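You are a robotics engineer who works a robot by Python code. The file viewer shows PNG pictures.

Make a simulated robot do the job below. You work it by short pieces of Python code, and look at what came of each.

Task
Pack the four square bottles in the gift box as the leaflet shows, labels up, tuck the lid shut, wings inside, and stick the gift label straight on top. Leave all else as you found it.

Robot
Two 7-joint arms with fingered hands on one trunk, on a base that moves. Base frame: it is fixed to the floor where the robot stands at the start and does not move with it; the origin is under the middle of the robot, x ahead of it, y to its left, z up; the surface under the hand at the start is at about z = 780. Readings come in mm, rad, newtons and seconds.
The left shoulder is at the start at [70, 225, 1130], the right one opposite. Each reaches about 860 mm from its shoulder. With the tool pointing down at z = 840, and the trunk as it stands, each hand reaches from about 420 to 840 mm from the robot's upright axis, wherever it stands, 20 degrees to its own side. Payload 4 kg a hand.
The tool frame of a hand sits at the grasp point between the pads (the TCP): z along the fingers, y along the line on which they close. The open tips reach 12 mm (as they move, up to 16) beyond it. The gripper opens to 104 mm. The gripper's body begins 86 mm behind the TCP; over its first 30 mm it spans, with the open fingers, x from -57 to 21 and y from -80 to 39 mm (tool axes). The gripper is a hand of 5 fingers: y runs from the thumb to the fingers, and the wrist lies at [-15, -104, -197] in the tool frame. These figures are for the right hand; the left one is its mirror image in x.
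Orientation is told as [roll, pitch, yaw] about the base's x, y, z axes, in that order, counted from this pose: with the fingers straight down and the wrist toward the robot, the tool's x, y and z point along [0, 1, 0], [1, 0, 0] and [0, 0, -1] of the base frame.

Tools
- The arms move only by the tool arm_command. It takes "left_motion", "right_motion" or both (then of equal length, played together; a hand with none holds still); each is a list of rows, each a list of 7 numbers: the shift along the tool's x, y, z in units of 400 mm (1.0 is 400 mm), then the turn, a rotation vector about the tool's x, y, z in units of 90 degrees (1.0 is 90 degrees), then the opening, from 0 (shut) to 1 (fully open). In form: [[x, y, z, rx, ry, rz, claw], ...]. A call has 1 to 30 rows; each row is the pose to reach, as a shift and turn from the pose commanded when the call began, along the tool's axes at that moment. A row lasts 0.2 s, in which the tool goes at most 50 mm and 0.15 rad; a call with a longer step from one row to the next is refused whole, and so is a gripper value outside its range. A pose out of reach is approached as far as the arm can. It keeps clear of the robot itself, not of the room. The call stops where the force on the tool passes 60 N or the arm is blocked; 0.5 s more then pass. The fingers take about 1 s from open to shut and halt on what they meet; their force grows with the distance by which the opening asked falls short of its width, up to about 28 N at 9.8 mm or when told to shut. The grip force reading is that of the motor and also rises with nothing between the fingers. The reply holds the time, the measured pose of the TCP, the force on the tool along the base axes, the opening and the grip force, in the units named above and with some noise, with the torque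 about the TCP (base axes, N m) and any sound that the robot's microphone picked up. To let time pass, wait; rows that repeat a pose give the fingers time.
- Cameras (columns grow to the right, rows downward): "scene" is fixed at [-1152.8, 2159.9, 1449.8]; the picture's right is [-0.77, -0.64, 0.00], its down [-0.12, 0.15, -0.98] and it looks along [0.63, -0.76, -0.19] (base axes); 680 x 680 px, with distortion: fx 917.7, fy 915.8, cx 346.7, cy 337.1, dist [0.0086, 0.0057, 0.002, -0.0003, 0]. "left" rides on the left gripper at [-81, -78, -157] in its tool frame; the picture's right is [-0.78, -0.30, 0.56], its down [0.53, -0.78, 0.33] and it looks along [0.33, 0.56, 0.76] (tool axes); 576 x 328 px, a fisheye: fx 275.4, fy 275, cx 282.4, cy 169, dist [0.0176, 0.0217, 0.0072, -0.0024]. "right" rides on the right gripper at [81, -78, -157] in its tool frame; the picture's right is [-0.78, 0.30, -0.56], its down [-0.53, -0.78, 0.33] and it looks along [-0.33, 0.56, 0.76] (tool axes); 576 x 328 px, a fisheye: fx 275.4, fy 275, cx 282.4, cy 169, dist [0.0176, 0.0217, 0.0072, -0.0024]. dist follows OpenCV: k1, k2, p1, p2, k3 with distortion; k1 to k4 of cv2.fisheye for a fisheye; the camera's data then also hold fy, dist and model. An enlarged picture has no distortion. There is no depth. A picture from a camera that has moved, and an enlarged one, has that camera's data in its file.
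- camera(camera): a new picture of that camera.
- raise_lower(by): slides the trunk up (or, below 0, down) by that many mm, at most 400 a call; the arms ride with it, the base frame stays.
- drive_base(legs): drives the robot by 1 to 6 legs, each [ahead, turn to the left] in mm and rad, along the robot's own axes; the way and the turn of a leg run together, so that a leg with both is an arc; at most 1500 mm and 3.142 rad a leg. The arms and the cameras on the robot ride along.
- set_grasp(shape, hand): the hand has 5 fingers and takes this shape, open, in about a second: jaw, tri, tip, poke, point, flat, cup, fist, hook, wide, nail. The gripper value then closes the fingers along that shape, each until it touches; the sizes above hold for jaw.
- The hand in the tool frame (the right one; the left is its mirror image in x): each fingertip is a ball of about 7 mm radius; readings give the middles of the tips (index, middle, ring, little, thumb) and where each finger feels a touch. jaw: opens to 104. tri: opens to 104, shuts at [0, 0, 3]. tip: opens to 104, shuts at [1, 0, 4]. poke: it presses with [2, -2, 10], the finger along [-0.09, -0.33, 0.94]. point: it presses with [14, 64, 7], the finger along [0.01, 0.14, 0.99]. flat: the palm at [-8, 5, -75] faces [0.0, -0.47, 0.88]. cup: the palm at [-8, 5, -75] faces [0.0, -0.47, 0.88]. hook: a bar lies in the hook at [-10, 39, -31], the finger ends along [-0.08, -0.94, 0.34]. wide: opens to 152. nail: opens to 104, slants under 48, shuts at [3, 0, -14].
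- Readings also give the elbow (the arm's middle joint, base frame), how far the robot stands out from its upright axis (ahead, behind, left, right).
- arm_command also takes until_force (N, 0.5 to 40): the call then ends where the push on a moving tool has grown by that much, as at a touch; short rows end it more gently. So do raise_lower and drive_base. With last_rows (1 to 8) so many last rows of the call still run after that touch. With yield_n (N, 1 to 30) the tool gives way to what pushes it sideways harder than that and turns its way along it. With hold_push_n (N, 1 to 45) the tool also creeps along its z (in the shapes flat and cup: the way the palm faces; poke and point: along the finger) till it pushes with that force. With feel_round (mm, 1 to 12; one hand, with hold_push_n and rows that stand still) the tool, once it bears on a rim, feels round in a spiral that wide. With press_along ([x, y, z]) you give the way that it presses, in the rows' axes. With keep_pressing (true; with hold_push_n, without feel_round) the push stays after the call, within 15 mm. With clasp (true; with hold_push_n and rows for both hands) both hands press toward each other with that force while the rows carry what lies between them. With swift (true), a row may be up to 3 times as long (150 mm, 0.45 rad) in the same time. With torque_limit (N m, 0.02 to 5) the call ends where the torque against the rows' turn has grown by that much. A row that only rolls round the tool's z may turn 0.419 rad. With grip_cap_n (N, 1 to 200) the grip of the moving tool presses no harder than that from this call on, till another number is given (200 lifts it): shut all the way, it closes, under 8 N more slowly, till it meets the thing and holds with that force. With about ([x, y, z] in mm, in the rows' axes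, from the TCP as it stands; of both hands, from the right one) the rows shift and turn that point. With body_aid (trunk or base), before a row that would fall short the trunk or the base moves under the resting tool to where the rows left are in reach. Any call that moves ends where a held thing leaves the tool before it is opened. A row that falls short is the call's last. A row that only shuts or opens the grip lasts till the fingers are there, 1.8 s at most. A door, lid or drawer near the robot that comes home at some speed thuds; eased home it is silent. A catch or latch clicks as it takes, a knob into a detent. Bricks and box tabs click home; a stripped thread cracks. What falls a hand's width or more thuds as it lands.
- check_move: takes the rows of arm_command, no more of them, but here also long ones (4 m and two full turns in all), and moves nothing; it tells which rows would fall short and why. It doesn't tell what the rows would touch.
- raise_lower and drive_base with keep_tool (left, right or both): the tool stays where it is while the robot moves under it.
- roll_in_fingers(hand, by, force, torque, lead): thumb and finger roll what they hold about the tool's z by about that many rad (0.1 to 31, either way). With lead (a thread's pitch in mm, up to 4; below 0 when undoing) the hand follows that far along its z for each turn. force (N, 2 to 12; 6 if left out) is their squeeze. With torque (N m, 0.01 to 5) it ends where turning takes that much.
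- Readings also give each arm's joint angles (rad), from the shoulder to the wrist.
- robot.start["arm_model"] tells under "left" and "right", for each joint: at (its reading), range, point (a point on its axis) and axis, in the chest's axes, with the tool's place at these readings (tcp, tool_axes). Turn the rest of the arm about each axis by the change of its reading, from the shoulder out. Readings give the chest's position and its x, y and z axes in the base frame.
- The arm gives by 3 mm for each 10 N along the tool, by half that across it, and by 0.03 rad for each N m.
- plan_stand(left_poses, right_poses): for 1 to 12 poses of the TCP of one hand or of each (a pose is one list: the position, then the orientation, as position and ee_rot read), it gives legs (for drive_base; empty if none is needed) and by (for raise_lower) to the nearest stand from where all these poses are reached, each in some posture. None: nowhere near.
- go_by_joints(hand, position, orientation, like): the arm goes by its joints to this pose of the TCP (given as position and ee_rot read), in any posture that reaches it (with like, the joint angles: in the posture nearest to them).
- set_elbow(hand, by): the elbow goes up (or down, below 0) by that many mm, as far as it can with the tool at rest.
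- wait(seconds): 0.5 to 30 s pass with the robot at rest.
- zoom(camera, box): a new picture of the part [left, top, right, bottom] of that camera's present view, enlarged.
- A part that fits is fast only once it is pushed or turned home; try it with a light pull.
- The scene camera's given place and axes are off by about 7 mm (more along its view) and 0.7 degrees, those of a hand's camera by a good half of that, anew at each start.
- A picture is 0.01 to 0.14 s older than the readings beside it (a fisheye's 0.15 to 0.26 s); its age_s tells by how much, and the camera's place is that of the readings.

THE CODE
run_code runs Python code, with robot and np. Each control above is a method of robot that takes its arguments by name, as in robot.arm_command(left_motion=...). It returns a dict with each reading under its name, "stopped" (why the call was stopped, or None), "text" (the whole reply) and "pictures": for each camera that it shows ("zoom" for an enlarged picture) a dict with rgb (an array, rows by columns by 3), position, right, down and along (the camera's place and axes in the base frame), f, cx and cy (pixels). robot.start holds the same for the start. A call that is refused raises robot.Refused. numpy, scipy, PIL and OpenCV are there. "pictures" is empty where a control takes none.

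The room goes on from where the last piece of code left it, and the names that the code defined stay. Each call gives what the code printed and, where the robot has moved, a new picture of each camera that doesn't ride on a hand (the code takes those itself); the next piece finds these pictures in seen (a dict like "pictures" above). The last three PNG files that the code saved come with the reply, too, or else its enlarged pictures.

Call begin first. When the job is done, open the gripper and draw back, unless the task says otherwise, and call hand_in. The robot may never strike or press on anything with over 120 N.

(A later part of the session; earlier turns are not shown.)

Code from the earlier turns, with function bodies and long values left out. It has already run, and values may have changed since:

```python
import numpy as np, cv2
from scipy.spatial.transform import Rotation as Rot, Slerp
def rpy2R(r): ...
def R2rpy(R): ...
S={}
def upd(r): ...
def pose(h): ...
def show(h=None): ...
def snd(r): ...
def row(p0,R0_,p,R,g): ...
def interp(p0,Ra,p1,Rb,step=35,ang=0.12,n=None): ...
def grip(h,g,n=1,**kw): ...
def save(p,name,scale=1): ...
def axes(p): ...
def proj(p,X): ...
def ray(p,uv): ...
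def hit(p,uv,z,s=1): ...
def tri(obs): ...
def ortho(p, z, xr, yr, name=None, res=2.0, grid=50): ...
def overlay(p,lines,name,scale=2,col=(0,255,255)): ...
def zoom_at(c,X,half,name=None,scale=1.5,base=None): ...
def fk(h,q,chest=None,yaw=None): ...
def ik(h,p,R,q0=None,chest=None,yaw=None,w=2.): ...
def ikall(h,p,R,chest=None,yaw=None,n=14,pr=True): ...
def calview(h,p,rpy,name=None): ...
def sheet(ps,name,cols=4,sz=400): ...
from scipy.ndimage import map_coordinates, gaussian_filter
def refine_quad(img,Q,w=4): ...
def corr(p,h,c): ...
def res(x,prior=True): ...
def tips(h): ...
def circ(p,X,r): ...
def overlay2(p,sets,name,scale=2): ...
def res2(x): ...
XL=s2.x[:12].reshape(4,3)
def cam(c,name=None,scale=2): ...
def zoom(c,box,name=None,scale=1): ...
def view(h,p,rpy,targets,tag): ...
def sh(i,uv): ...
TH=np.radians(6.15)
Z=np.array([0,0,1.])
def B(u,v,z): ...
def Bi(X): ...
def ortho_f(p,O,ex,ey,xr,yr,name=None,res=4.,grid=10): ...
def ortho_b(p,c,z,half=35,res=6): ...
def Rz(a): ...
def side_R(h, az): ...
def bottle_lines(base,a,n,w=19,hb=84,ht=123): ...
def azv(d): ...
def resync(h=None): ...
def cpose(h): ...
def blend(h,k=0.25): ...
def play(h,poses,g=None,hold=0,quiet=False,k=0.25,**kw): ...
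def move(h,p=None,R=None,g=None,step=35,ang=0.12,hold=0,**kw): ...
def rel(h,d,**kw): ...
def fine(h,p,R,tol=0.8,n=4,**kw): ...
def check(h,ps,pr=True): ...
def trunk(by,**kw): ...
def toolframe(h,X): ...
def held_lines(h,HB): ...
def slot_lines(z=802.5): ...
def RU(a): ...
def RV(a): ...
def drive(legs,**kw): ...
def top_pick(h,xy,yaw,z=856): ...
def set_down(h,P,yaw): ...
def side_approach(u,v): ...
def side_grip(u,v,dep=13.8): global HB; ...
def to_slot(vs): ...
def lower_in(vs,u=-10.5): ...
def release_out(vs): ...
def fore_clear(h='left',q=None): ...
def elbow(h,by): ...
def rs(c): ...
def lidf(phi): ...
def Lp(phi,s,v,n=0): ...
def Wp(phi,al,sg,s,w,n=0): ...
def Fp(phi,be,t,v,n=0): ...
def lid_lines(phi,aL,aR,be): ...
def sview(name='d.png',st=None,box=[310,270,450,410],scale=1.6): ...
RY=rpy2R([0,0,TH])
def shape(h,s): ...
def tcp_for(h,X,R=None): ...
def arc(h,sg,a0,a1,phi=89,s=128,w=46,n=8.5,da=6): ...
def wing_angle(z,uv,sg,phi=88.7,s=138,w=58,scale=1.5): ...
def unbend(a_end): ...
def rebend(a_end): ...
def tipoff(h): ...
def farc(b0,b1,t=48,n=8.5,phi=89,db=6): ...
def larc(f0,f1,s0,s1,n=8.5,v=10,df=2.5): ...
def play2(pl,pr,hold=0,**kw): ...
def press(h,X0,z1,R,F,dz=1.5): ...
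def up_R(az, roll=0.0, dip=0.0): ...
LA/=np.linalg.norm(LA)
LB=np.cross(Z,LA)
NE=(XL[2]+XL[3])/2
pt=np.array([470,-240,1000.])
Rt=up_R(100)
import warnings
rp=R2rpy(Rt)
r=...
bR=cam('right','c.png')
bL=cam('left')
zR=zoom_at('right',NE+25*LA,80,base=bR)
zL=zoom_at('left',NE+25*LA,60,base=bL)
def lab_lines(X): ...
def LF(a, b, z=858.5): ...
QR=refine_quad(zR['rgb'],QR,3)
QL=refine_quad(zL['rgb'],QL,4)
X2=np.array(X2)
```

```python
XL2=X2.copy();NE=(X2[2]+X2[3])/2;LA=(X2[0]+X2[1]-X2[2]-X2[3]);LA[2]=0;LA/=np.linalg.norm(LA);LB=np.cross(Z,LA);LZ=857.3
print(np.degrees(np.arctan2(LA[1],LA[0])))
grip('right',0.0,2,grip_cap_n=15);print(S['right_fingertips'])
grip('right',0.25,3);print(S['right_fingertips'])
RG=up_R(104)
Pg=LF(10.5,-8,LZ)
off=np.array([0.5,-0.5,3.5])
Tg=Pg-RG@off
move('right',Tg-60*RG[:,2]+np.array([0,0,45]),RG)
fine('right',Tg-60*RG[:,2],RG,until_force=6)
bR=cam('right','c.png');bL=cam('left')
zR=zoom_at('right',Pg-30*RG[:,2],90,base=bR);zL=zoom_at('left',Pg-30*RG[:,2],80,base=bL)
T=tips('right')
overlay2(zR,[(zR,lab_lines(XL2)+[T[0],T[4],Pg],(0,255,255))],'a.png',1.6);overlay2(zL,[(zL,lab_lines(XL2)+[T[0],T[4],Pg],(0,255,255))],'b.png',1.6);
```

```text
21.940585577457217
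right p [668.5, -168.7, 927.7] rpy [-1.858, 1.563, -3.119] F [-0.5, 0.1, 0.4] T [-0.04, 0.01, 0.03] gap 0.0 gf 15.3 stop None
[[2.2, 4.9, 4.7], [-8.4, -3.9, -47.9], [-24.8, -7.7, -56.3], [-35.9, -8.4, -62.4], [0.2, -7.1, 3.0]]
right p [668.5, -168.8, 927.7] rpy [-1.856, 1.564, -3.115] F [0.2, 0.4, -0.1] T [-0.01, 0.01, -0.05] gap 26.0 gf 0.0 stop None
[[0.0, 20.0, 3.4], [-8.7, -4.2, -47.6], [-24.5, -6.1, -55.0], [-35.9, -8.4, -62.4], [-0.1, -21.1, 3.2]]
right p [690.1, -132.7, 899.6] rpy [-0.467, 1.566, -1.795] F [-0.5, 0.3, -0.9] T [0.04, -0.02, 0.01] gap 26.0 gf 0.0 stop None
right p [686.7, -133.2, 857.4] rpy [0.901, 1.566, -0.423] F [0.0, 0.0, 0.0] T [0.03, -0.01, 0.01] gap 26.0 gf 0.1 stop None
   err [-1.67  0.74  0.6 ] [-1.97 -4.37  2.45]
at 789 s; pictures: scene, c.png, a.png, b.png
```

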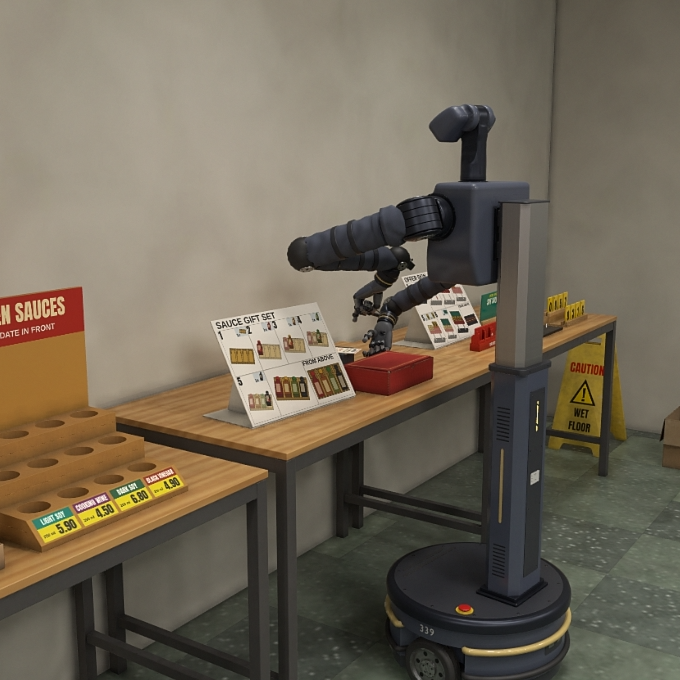

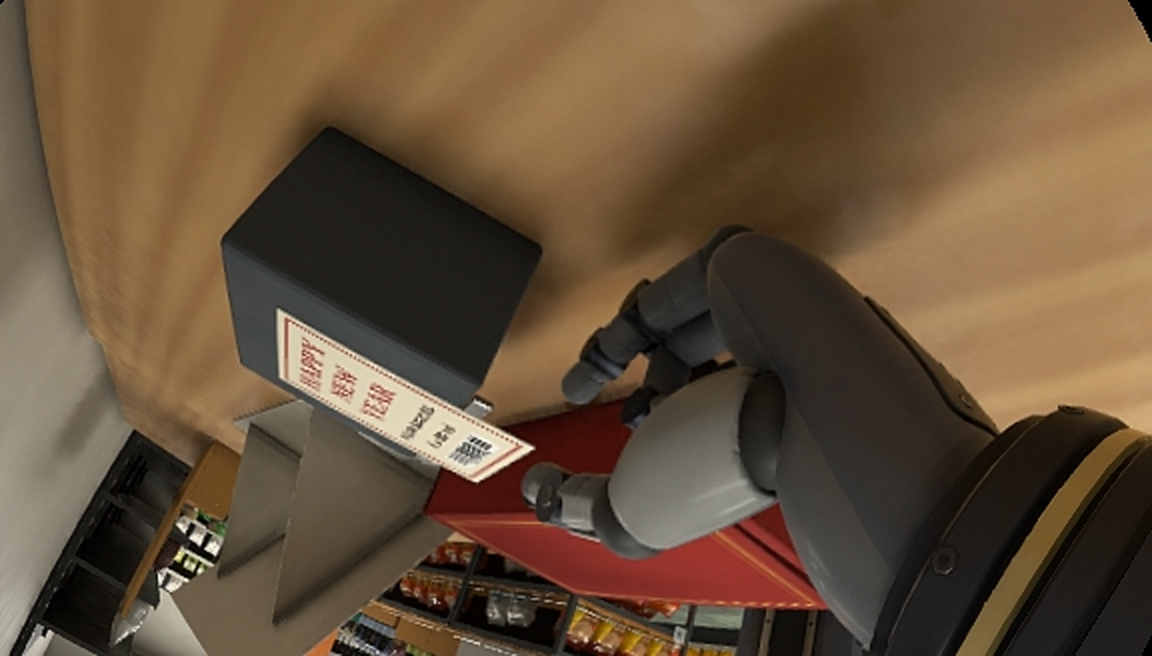

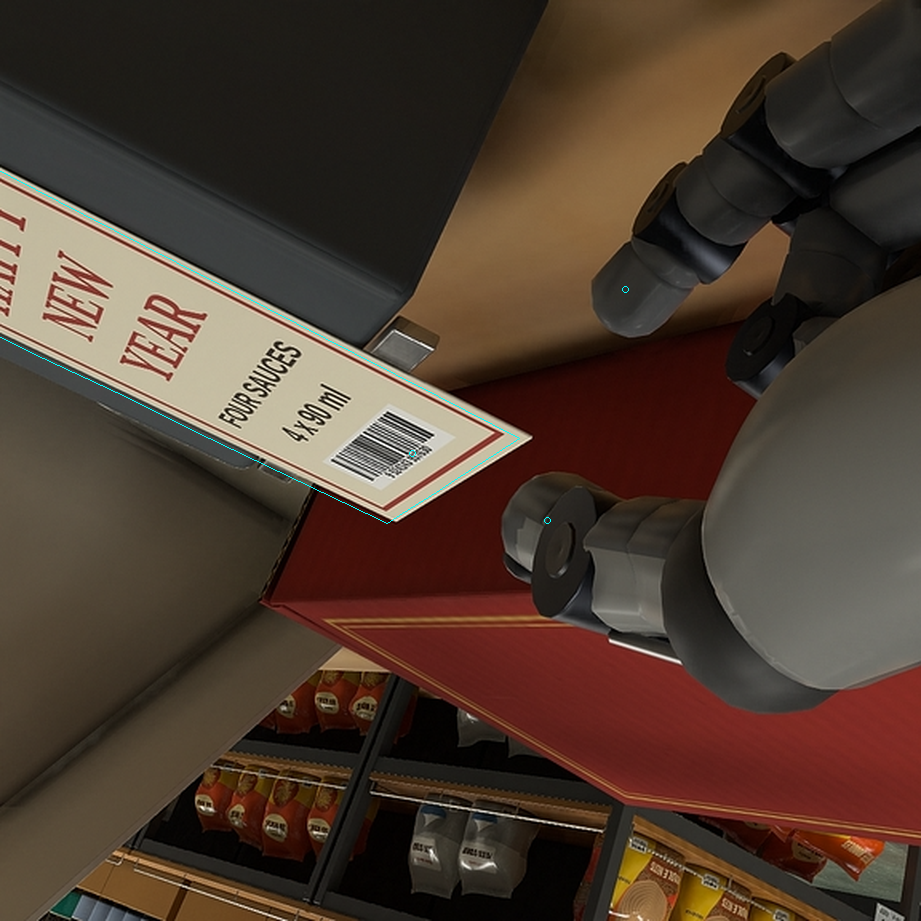

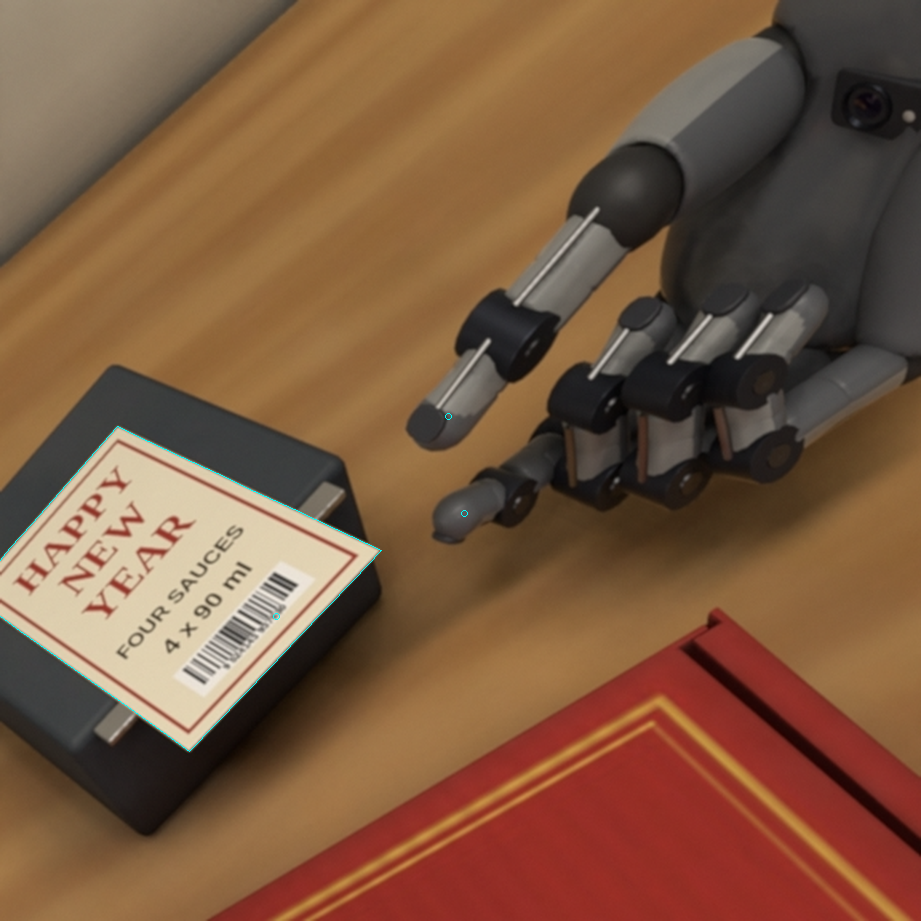

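```python
Pg=LF(11.5,-12,LZ)
off=np.array([1.0,-1.0,3.8])
Tg=Pg-RG@off
move('right',Tg-28*RG[:,2],RG,step=8,until_force=4)
move('right',Tg,RG,step=6,until_force=4,hold=1)
fine('right',Tg,RG,until_force=4)
def look2(X,hr=90,hl=70,lines=None):
    global zR,zL,bR,bL
    bR=cam('right');bL=cam('left')
    zR=zoom_at('right',X,hr,base=bR);zL=zoom_at('left',X,hl,base=bL)
    L=lines or []
    overlay2(zR,[(zR,L,(0,255,255))],'a.png',1.6);overlay2(zL,[(zL,L,(0,255,255))],'b.png',1.6)
T=tips('right')
look2(Pg+20*LA,lines=lab_lines(XL2)+[T[0],T[4],Pg])
zoom('scene',[335,335,385,375],'c.png',1.3);
```

```text
right p [682.5, -105.2, 857.2] rpy [0.886, 1.568, -0.441] F [-0.4, -0.6, -0.1] T [0.01, 0.02, 0.01] gap 26.0 gf 0.0 stop None
right p [675.7, -79.5, 856.6] rpy [-1.625, 1.565, -2.949] F [-0.1, 0.6, -0.9] T [0.03, 0.01, 0.0] gap 26.0 gf 0.1 stop None
right p [675.7, -79.5, 856.6] rpy [-1.625, 1.565, -2.949] F [-0.1, 0.6, -0.9] T [0.03, 0.01, 0.0] gap 26.0 gf 0.1 stop None
   err [-0.16 -0.03  0.3 ] [-1.1   5.69  2.45]
at 792 s; pictures: scene, a.png, b.png, c.png
```

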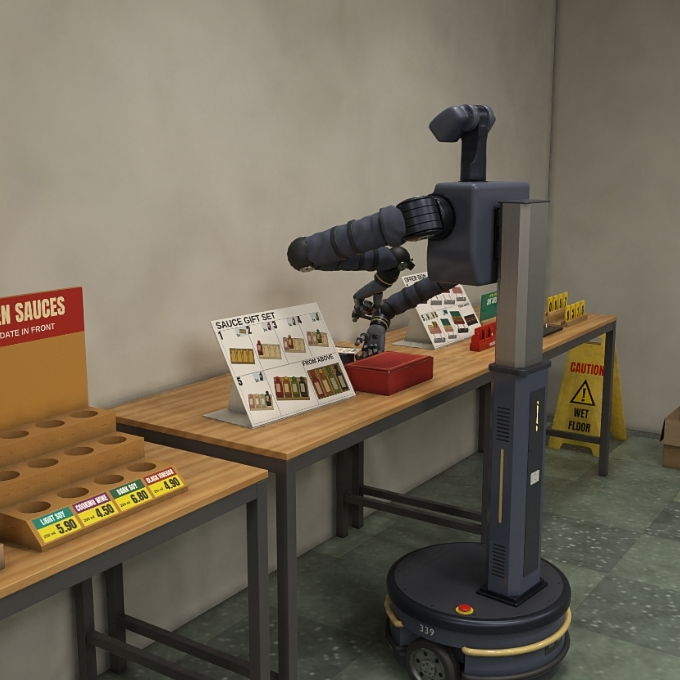

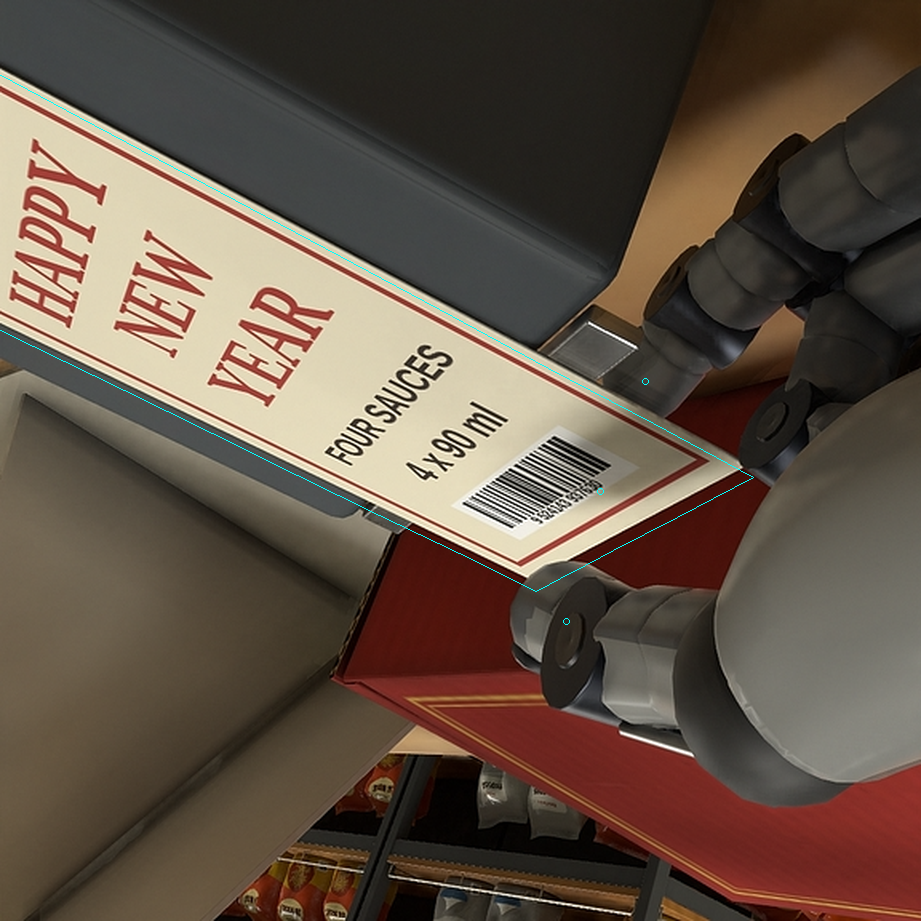

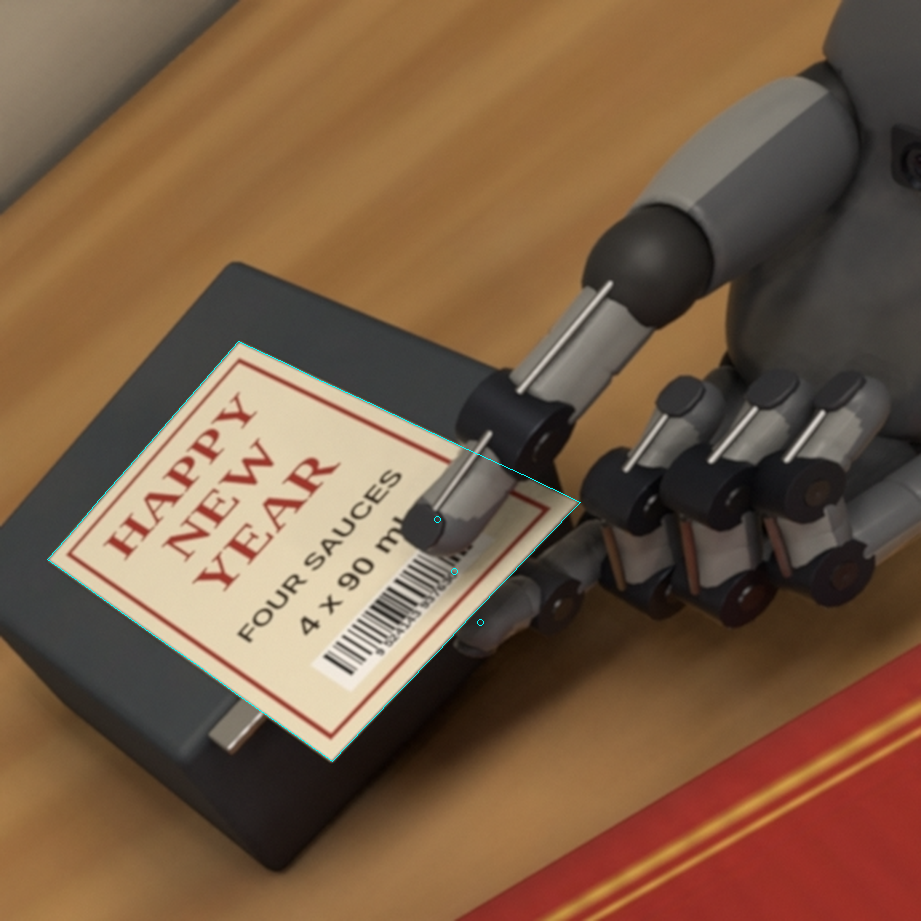

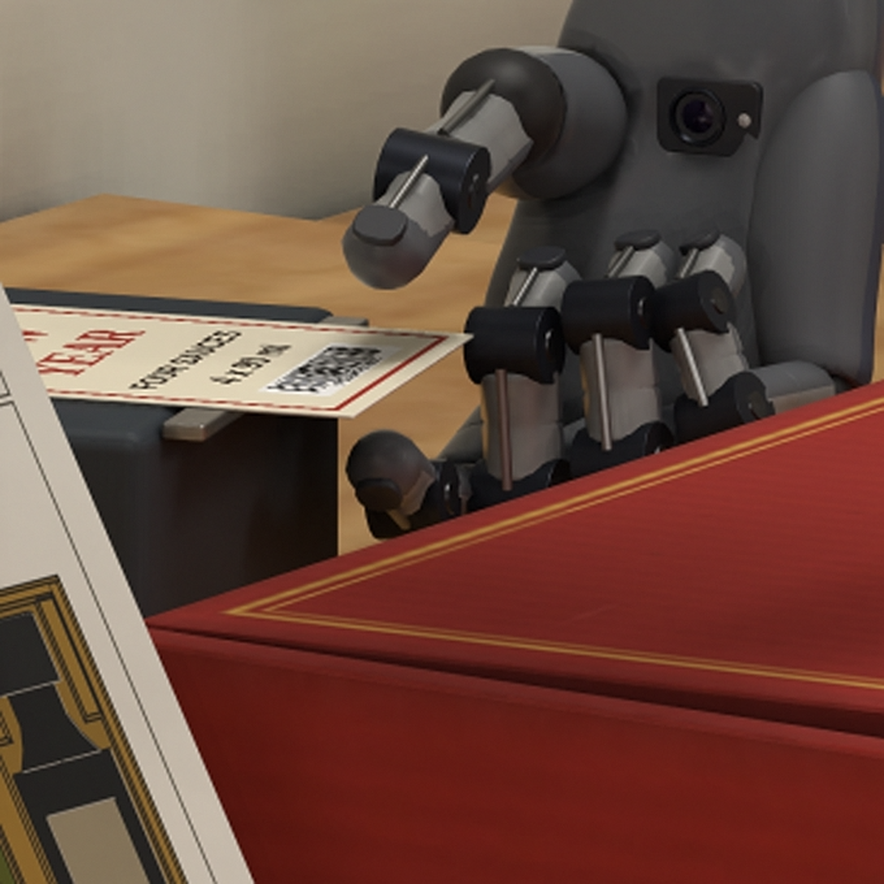

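```python
Tg=Tg-2.5*RG[:,2];Pg=Tg+RG@off
move('right',Tg,RG,hold=1)
for g in (0.15,0.08,0.03):
    grip('right',g,2);print(S['right_fingertips'])
grip('right',0.0,4,grip_cap_n=15);print(S['right_fingertips']);
r=upd(robot.wait(seconds=0.6));print([l for l in r['text'].split('\n') if 'right' in l])
T=tips('right')
look2(Pg+20*LA,lines=lab_lines(XL2)+[T[0],T[4],Pg])
zoom('scene',[335,335,385,375],'c.png',1.3);
```

```text
right p [675.3, -81.7, 856.3] rpy [-1.614, 1.567, -2.937] F [0.2, -0.5, -1.5] T [0.02, 0.0, -0.04] gap 26.0 gf 0.1 stop None
right p [675.2, -81.8, 856.2] rpy [-1.598, 1.566, -2.923] F [-1.3, -1.0, 0.4] T [0.02, -0.01, 0.03] gap 13.4 gf 0.1 stop None
[[-0.5, 14.4, 5.2], [-8.7, -4.2, -47.6], [-24.5, -6.1, -55.0], [-35.9, -8.4, -62.4], [0.0, -15.1, 2.8]]
   >> right_touch: [[0.4, 0.2, 1.7], -, -, -, [0.6, -0.8, 2.2]]
right p [675.3, -81.8, 856.3] rpy [-1.597, 1.566, -2.92] F [-0.1, 0.2, -0.2] T [0.01, 0.02, -0.01] gap 7.4 gf 2.5 stop None
[[1.5, 5.7, 2.4], [-7.9, -3.5, -55.4], [-25.5, -6.5, -62.5], [-35.6, -7.3, -68.0], [0.0, -7.6, 0.7]]
   >> right_touch: [[-0.4, 0.0, 2.2], -, -, -, [0.8, -1.2, 2.5]]
right p [675.2, -81.8, 856.2] rpy [-1.6, 1.566, -2.925] F [-0.8, 1.0, -0.3] T [0.04, 0.0, -0.04] gap 4.7 gf 7.8 stop None
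[[2.5, 4.4, 2.1], [-8.3, -2.2, -57.6], [-25.1, -4.2, -64.8], [-36.3, -5.4, -70.5], [-1.2, -6.0, 1.2]]
   >> right_touch: [[1.0, -0.7, 1.6], -, -, -, [1.1, -0.6, 2.5]]
right p [675.2, -81.8, 856.3] rpy [-1.602, 1.565, -2.928] F [-0.2, 0.7, 0.0] T [-0.02, 0.02, -0.01] gap 3.1 gf 14.6 stop None
[[2.5, 4.4, 2.1], [-8.3, -2.2, -57.6], [-25.1, -4.2, -64.8], [-36.3, -5.4, -70.5], [-1.2, -6.0, 1.2]]
['right_position: [675.3, -81.8, 856.3]', 'right_ee_rot: [-1.6, 1.565, -2.926]', 'right_wrist_force: [0.3, -0.5, 0.4]', 'right_mean force: [0.24, -0.16, 0.06]', 'right_wrist_torque: [-0.02, -0.01, 0.0]', 'right_finger_gap: 3.3', 'right_gripper_force: 14.5', 'right_shape: tip', 'right_fingertips: [[2.5, 4.4, 2.1], [-8.3, -2.2, -57.6], [-25.1, -4.2, -64.8], [-36.3, -5.4, -70.5], [-1.5, -5.4, 0.8]]', 'right_touch: [[0.9, 0.4, 1.6], -, -, -, [0.4, -1.1, 2.1]]', 'right_joint angles: [0.866, 0.48, -1.367, 0.843, -0.93, 1.164, -1.911]', 'right_elbow: [455.9, -361.0, 1118.1]']
at 797 s; pictures: scene, a.png, b.png, c.png
```

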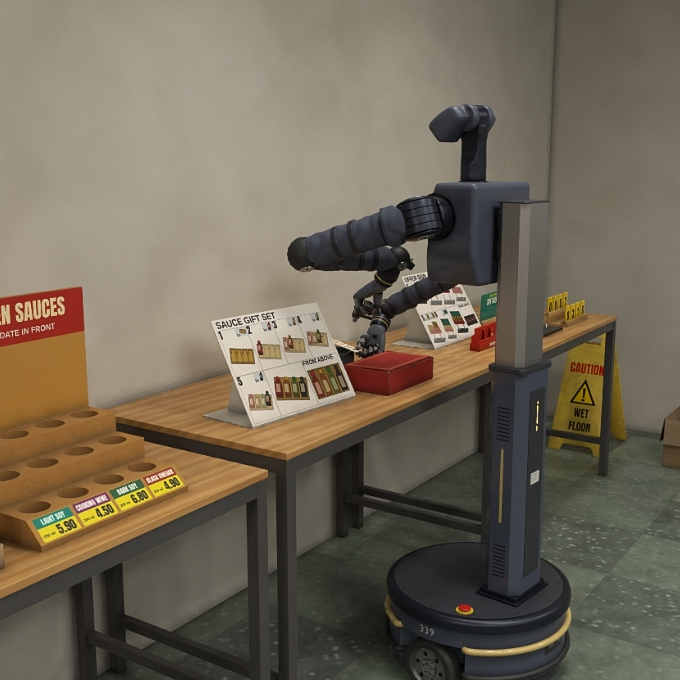

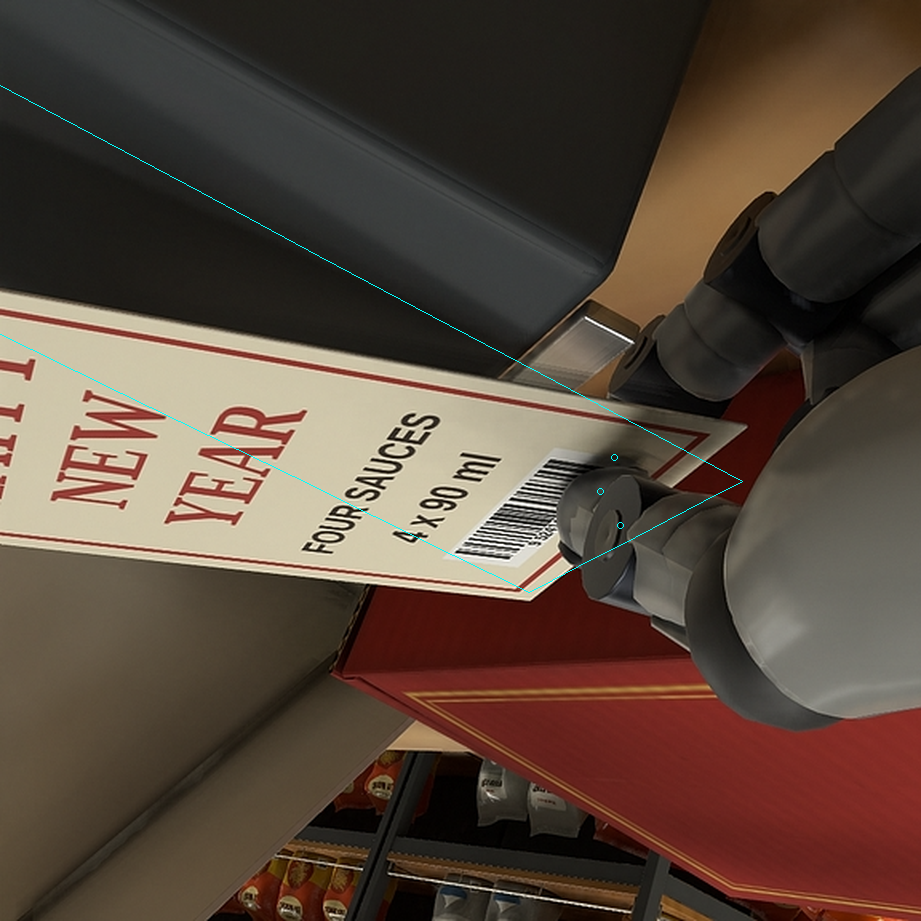

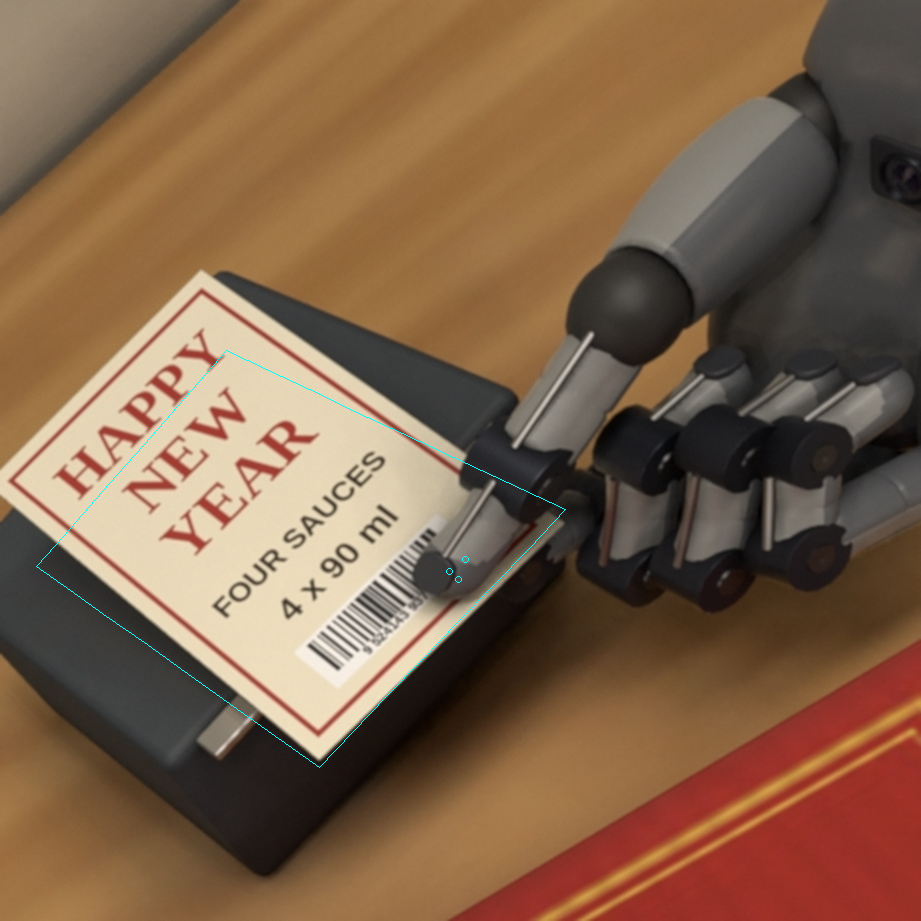

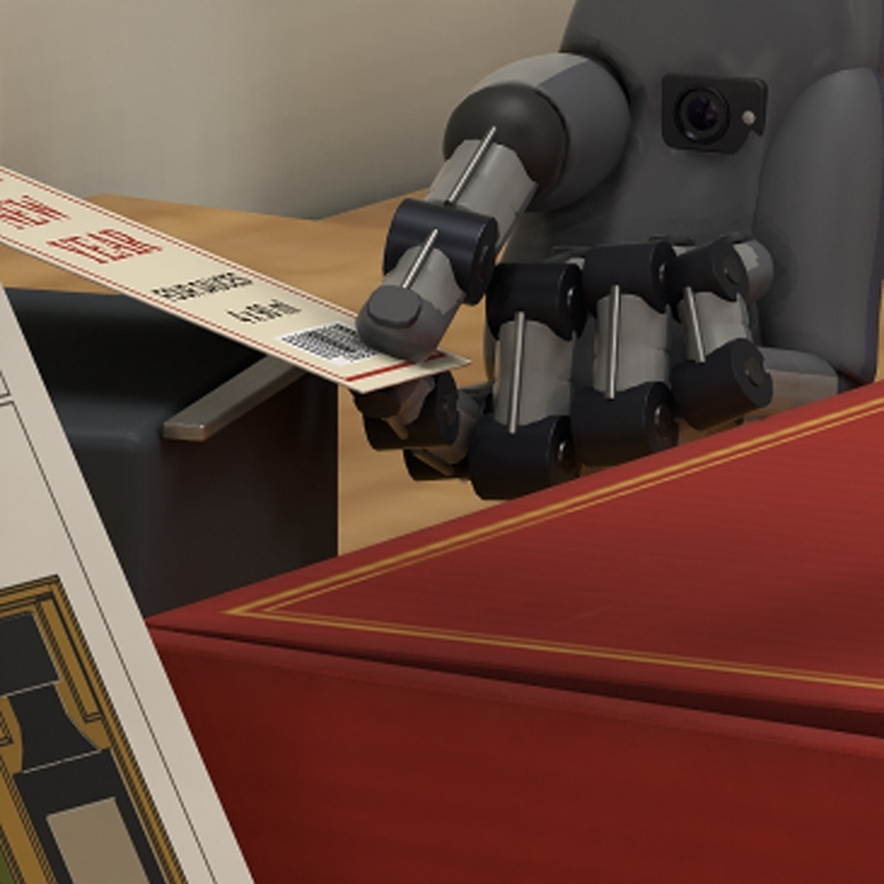

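```python
move('right',Tg+np.array([0,0,25]),RG,step=6)
move('right',Tg+np.array([-15,0,70]),RG,step=10,hold=2)
upd(robot.wait(seconds=0.6))
C=pose('right')[0]+45*LA+np.array([0,0,18])+12*LB
look2(C,hr=125,hl=90)
zS=zoom_at('scene',C,32,'c.png',1.3)
print(S['right_fingertips'],S['right_touch'],S['right_finger_gap'])
```

```text
>> right_touch: [[0.9, -0.4, 1.8], -, -, -, [1.7, -1.1, 1.9]]
right p [676.1, -81.2, 881.1] rpy [-1.45, 1.564, -2.777] F [-0.3, 0.8, 0.4] T [0.02, -0.02, 0.01] gap 3.5 gf 15.3 stop None
   >> right_touch: [[1.1, 0.3, 1.6], -, -, -, [2.2, -0.6, 2.4]]
right p [661.5, -82.0, 926.7] rpy [2.268, 1.569, 0.939] F [0.0, -1.2, -0.3] T [-0.03, -0.02, 0.02] gap 3.5 gf 14.8 stop None
[[2.5, 4.4, 2.1], [-8.3, -2.2, -57.6], [-25.1, -4.2, -64.8], [-36.3, -5.4, -70.5], [0.9, -4.8, 1.2]] [[0.8, -0.1, 2.8], None, None, None, [2.2, -1.2, 1.4]] 3.5
at 801 s; pictures: scene, a.png, b.png, c.png
```

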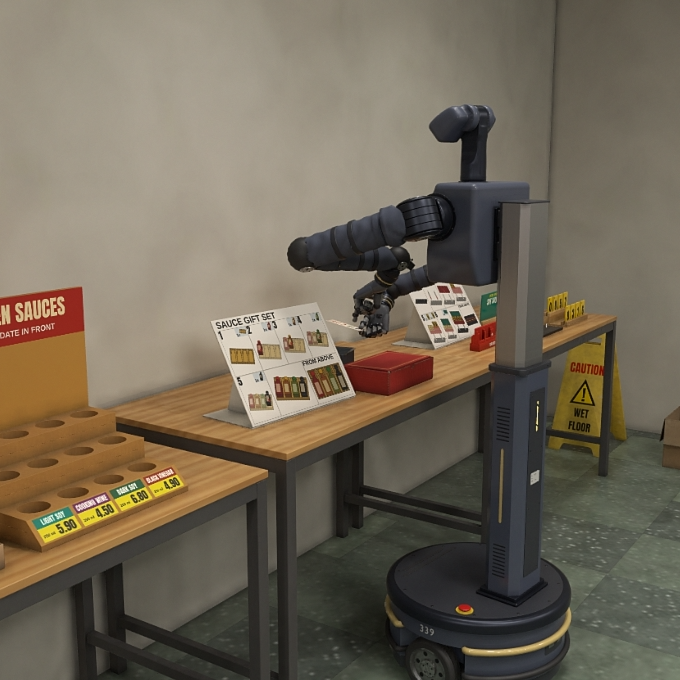

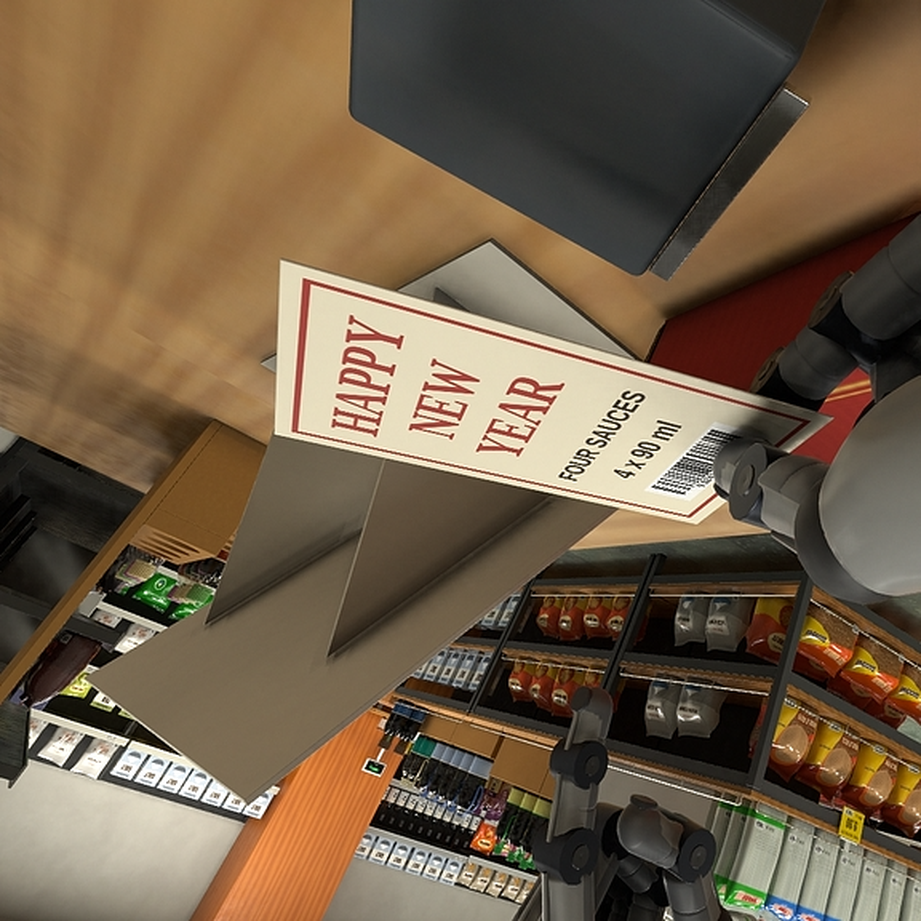

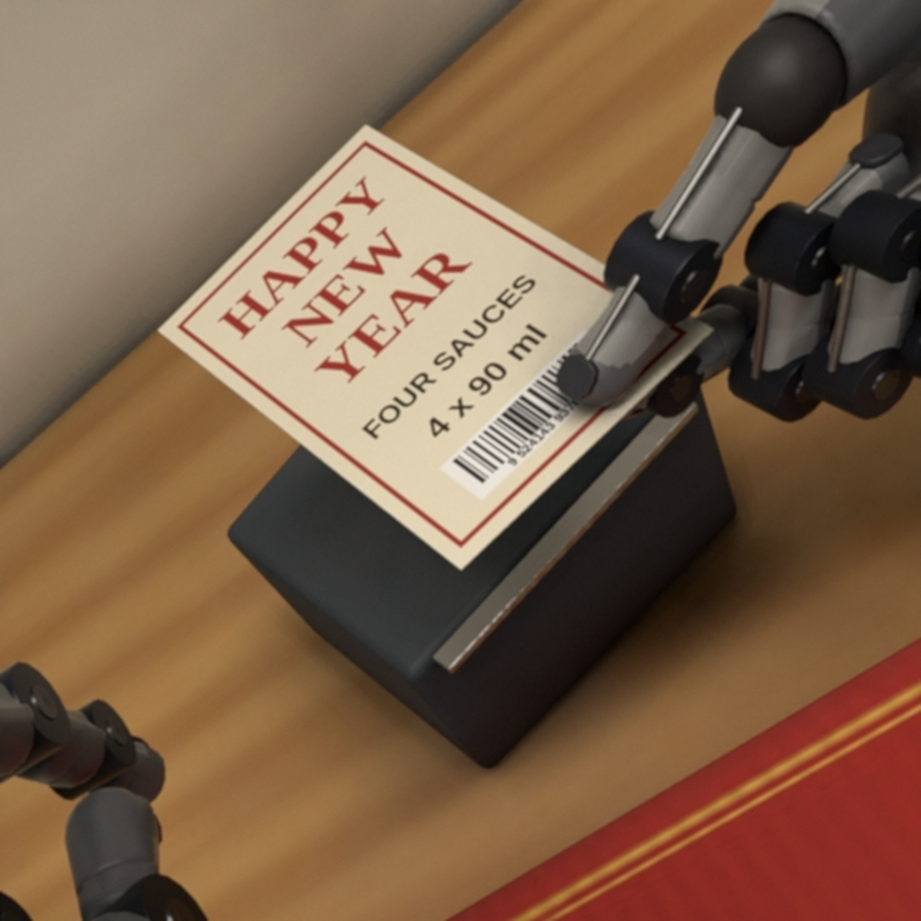

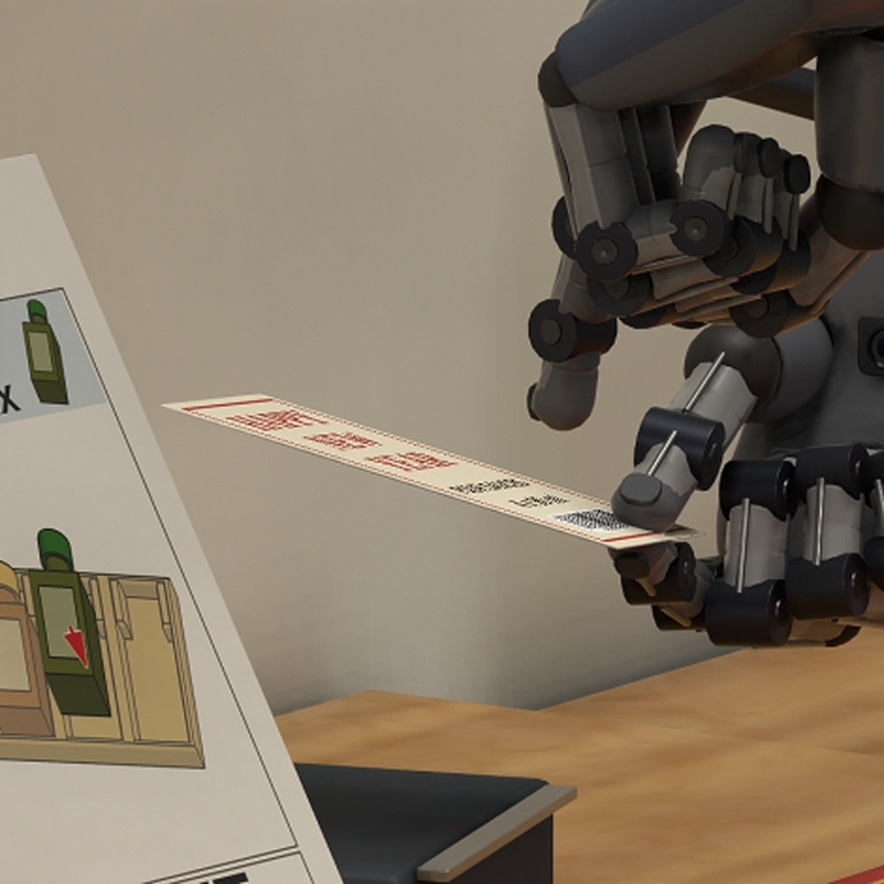

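```python
from scipy.optimize import least_squares
LL,LW=113.5,75.6
LC=np.array([[LL/2,LW/2,0],[LL/2,-LW/2,0],[-LL/2,-LW/2,0],[-LL/2,LW/2,0]])
def lab_pts(c,Rl): return LC@Rl.T+c
def fit_corners(obs):
    X=np.array([tri([(p,Q[i]) for p,Q in obs])[0] for i in range(4)])
    c=X.mean(0);Rl=Rot.align_vectors(X-c,LC)[0].as_matrix();print('res',np.linalg.norm(lab_pts(c,Rl)-X,axis=1));return c,Rl
def fit_edges(ps,c,Rl,ws=(8,4,3),free=None):
    for w in ws:
        data=[]
        X=lab_pts(c,Rl)
        for p in ps:
            im=p['rgb'].astype(float);g=gaussian_filter(im[...,1]*.5+im[...,2]*.5,0.8);H,W=g.shape
            Q=proj(p,X);cc=Q.mean(0)
            for i in range(4):
                a,b=Q[i],Q[(i+1)%4];t=(b-a)/np.linalg.norm(b-a);n=np.array([t[1],-t[0]])
                if n@(a-cc)<0:n=-n
                for s in np.linspace(0.04,0.96,30):
                    m=proj(p,X[i]+(X[(i+1)%4]-X[i])*s)[0]
                    if not(w+2<m[0]<W-w-2 and w+2<m[1]<H-w-2): continue
                    ss=np.arange(-w,w,0.1);P=m+ss[:,None]*n
                    vv=map_coordinates(g,[P[:,1],P[:,0]],order=3,prefilter=False);v=np.gradient(vv)*10
                    k=np.argmin(v)
                    if v[k]<-8 and 3<k<len(ss)-4 and vv[:k].max()>140: data.append((p,i,P[k]))
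        def res(x):
            Xn=lab_pts(c+x[:3],Rot.from_rotvec(x[3:]/100).as_matrix()@Rl);out=[];cache={}
            for p,i,q in data:
                if id(p) not in cache: cache[id(p)]=proj(p,Xn)
                Q=cache[id(p)];a,b=Q[i],Q[(i+1)%4];t=(b-a)/np.linalg.norm(b-a);out.append(t[0]*(q-a)[1]-t[1]*(q-a)[0])
            return np.array(out)
        so=least_squares(res,np.zeros(6),loss='cauchy',f_scale=0.7)
        c=c+so.x[:3];Rl=Rot.from_rotvec(so.x[3:]/100).as_matrix()@Rl
    print('edges',len(data),'med',np.median(np.abs(so.fun)))
    return c,Rl
QR=np.array([[274,435],[280,259],[833,417],[697,524]])/1.6
QL=np.array([[158,329],[365,124],[714,326],[462,570]])/1.6
c,Rl=fit_corners([(zR,QR),(zL,QL)])
c2,Rl2=fit_edges([zR,zL],c,Rl,(4,3))
c3,Rl3=fit_edges([zR],c,Rl,(4,3))
pt_,Rt_=pose('right')
for cc,RR in((c,Rl),(c2,Rl2),(c3,Rl3)): print(cc,Rot.from_matrix(RR).as_euler('ZYX',degrees=True),'tool',Rt_.T@(cc-pt_),'pinch in label',RR.T@(pt_+Rt_@np.array([1.5,-.5,2])-cc))
cT,RT=Rt_.T@(c2-pt_),Rt_.T@Rl2
def lay_pose(beta,edge,yaw=0,tiltb=0):
    Rl=Rot.from_euler('ZYX',[TH+np.radians(yaw),np.radians(beta),np.radians(tiltb)]).as_matrix()
    c=edge-Rl@np.array([LL/2,0,0]);Rt=Rl@RT.T
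    return c-Rt@cT,Rt
for beta in (22,26,30):
    p_,R_=lay_pose(beta,B(57,0,852.5));print(beta,Bi(p_),R_)
    for nm,q in [('PIP',(8,42,-35)),('midPIP',(-10,35,-40)),('knuckle',(12,30,-85)),('body',(24,39,-86)),('cam',(81,-78,-157)),('wrist',(-15,-104,-197))]: print('   ',nm,Bi(p_+R_@np.array(q)))
print(TH)
```

```text
res [0.27 0.12 0.42 0.49]
edges 197 med 0.4818100267764889
edges 94 med 0.08424355799557404
[699.48 -50.3  939.39] [ 21.28 -13.63   8.28] tool [ 44.58 -12.7   21.56] pinch in label [-46.81 -14.02   0.64]
[699.5  -49.99 939.21] [ 20.85 -13.58   8.36] tool [ 44.67 -12.52  21.85] pinch in label [-46.78 -14.6    0.88]
[699.54 -51.32 939.44] [ 21.12 -13.71   8.26] tool [ 44.39 -12.76  20.56] pinch in label [-46.48 -13.19   0.44]
22 [-40.26 -16.4  892.93] [[ 0.83 -0.56 -0.06]
 [-0.06 -0.2   0.98]
 [-0.56 -0.81 -0.2 ]]
    PIP [-59.48 -57.64 861.58]
    midPIP [-70.36 -58.87 878.26]
    knuckle [ -51.52 -105.55  878.96]
    body [ -46.96 -109.57  865.21]
    cam [  63.81 -171.56  941.8 ]
    wrist [  -1.34 -192.73 1024.25]
26 [-37.21 -16.4  899.62] [[ 0.79 -0.61 -0.07]
 [-0.07 -0.2   0.98]
 [-0.61 -0.76 -0.2 ]]
    PIP [-58.56 -57.64 869.69]
    midPIP [-68.26 -58.87 887.08]
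    knuckle [ -49.41 -105.55  886.46]
    body [ -45.82 -109.57  872.43]
    cam [  70.03 -171.56  941.1 ]
    wrist [  10.78 -192.73 1027.9 ]
30 [-33.69 -16.4  906.08] [[ 0.74 -0.66 -0.09]
 [-0.07 -0.21  0.98]
 [-0.67 -0.72 -0.2 ]]
    PIP [-57.08 -57.64 877.71]
    midPIP [-65.54 -58.87 895.73]
    knuckle [ -46.78 -105.55  893.8 ]
    body [ -44.18 -109.57  879.55]
    cam [  76.18 -171.56  939.98]
    wrist [  23.13 -192.73 1030.7 ]
0.10733774899765128
at 801 s; pictures: none, as the robot has not moved
```

```python
RL=Rot.from_rotvec([0,0,np.radians(-60)]).as_matrix()@RY
pl=tcp_for('left',B(40,55,955),RL)
check('left',[(pl,RL),(tcp_for('left',B(52,0,862),RL),RL)])
p_,R_=lay_pose(23,B(57,0,880))
check('right',[(p_,R_),lay_pose(23,B(57,0,853))])
move('left',pl,RL,step=25)
move('right',p_,R_,step=15,ang=0.06,hold=2,until_force=5)
upd(robot.wait(seconds=0.6))
pt_,Rt_=pose('right');c,Rl=pt_+Rt_@cT,Rt_@RT
look2(c,hr=125,hl=120,lines=lab_lines(lab_pts(c,Rl)))
zS=zoom('scene',[335,310,445,410],'c.png',1.3)
```

```text
every row is in reach
every row is in reach
   >> right_touch: [[0.7, -0.3, 1.5], -, -, -, [1.8, -0.7, 3.1]]
left p [527.2, 85.9, 953.5] rpy [-0.006, 0.001, -0.942] F [0.1, -0.6, -0.1] T [0.0, 0.01, 0.0] gap 0.2 gf 0.1 stop None
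   >> right_touch: [[2.1, 0.0, 2.3], -, -, -, [2.4, -0.8, 1.8]]
right p [476.3, -51.2, 920.6] rpy [-1.238, 0.921, -2.802] F [1.0, -0.5, 0.1] T [0.01, -0.03, 0.02] gap 3.7 gf 15.3 stop None
at 811 s; pictures: scene, a.png, b.png, c.png
```

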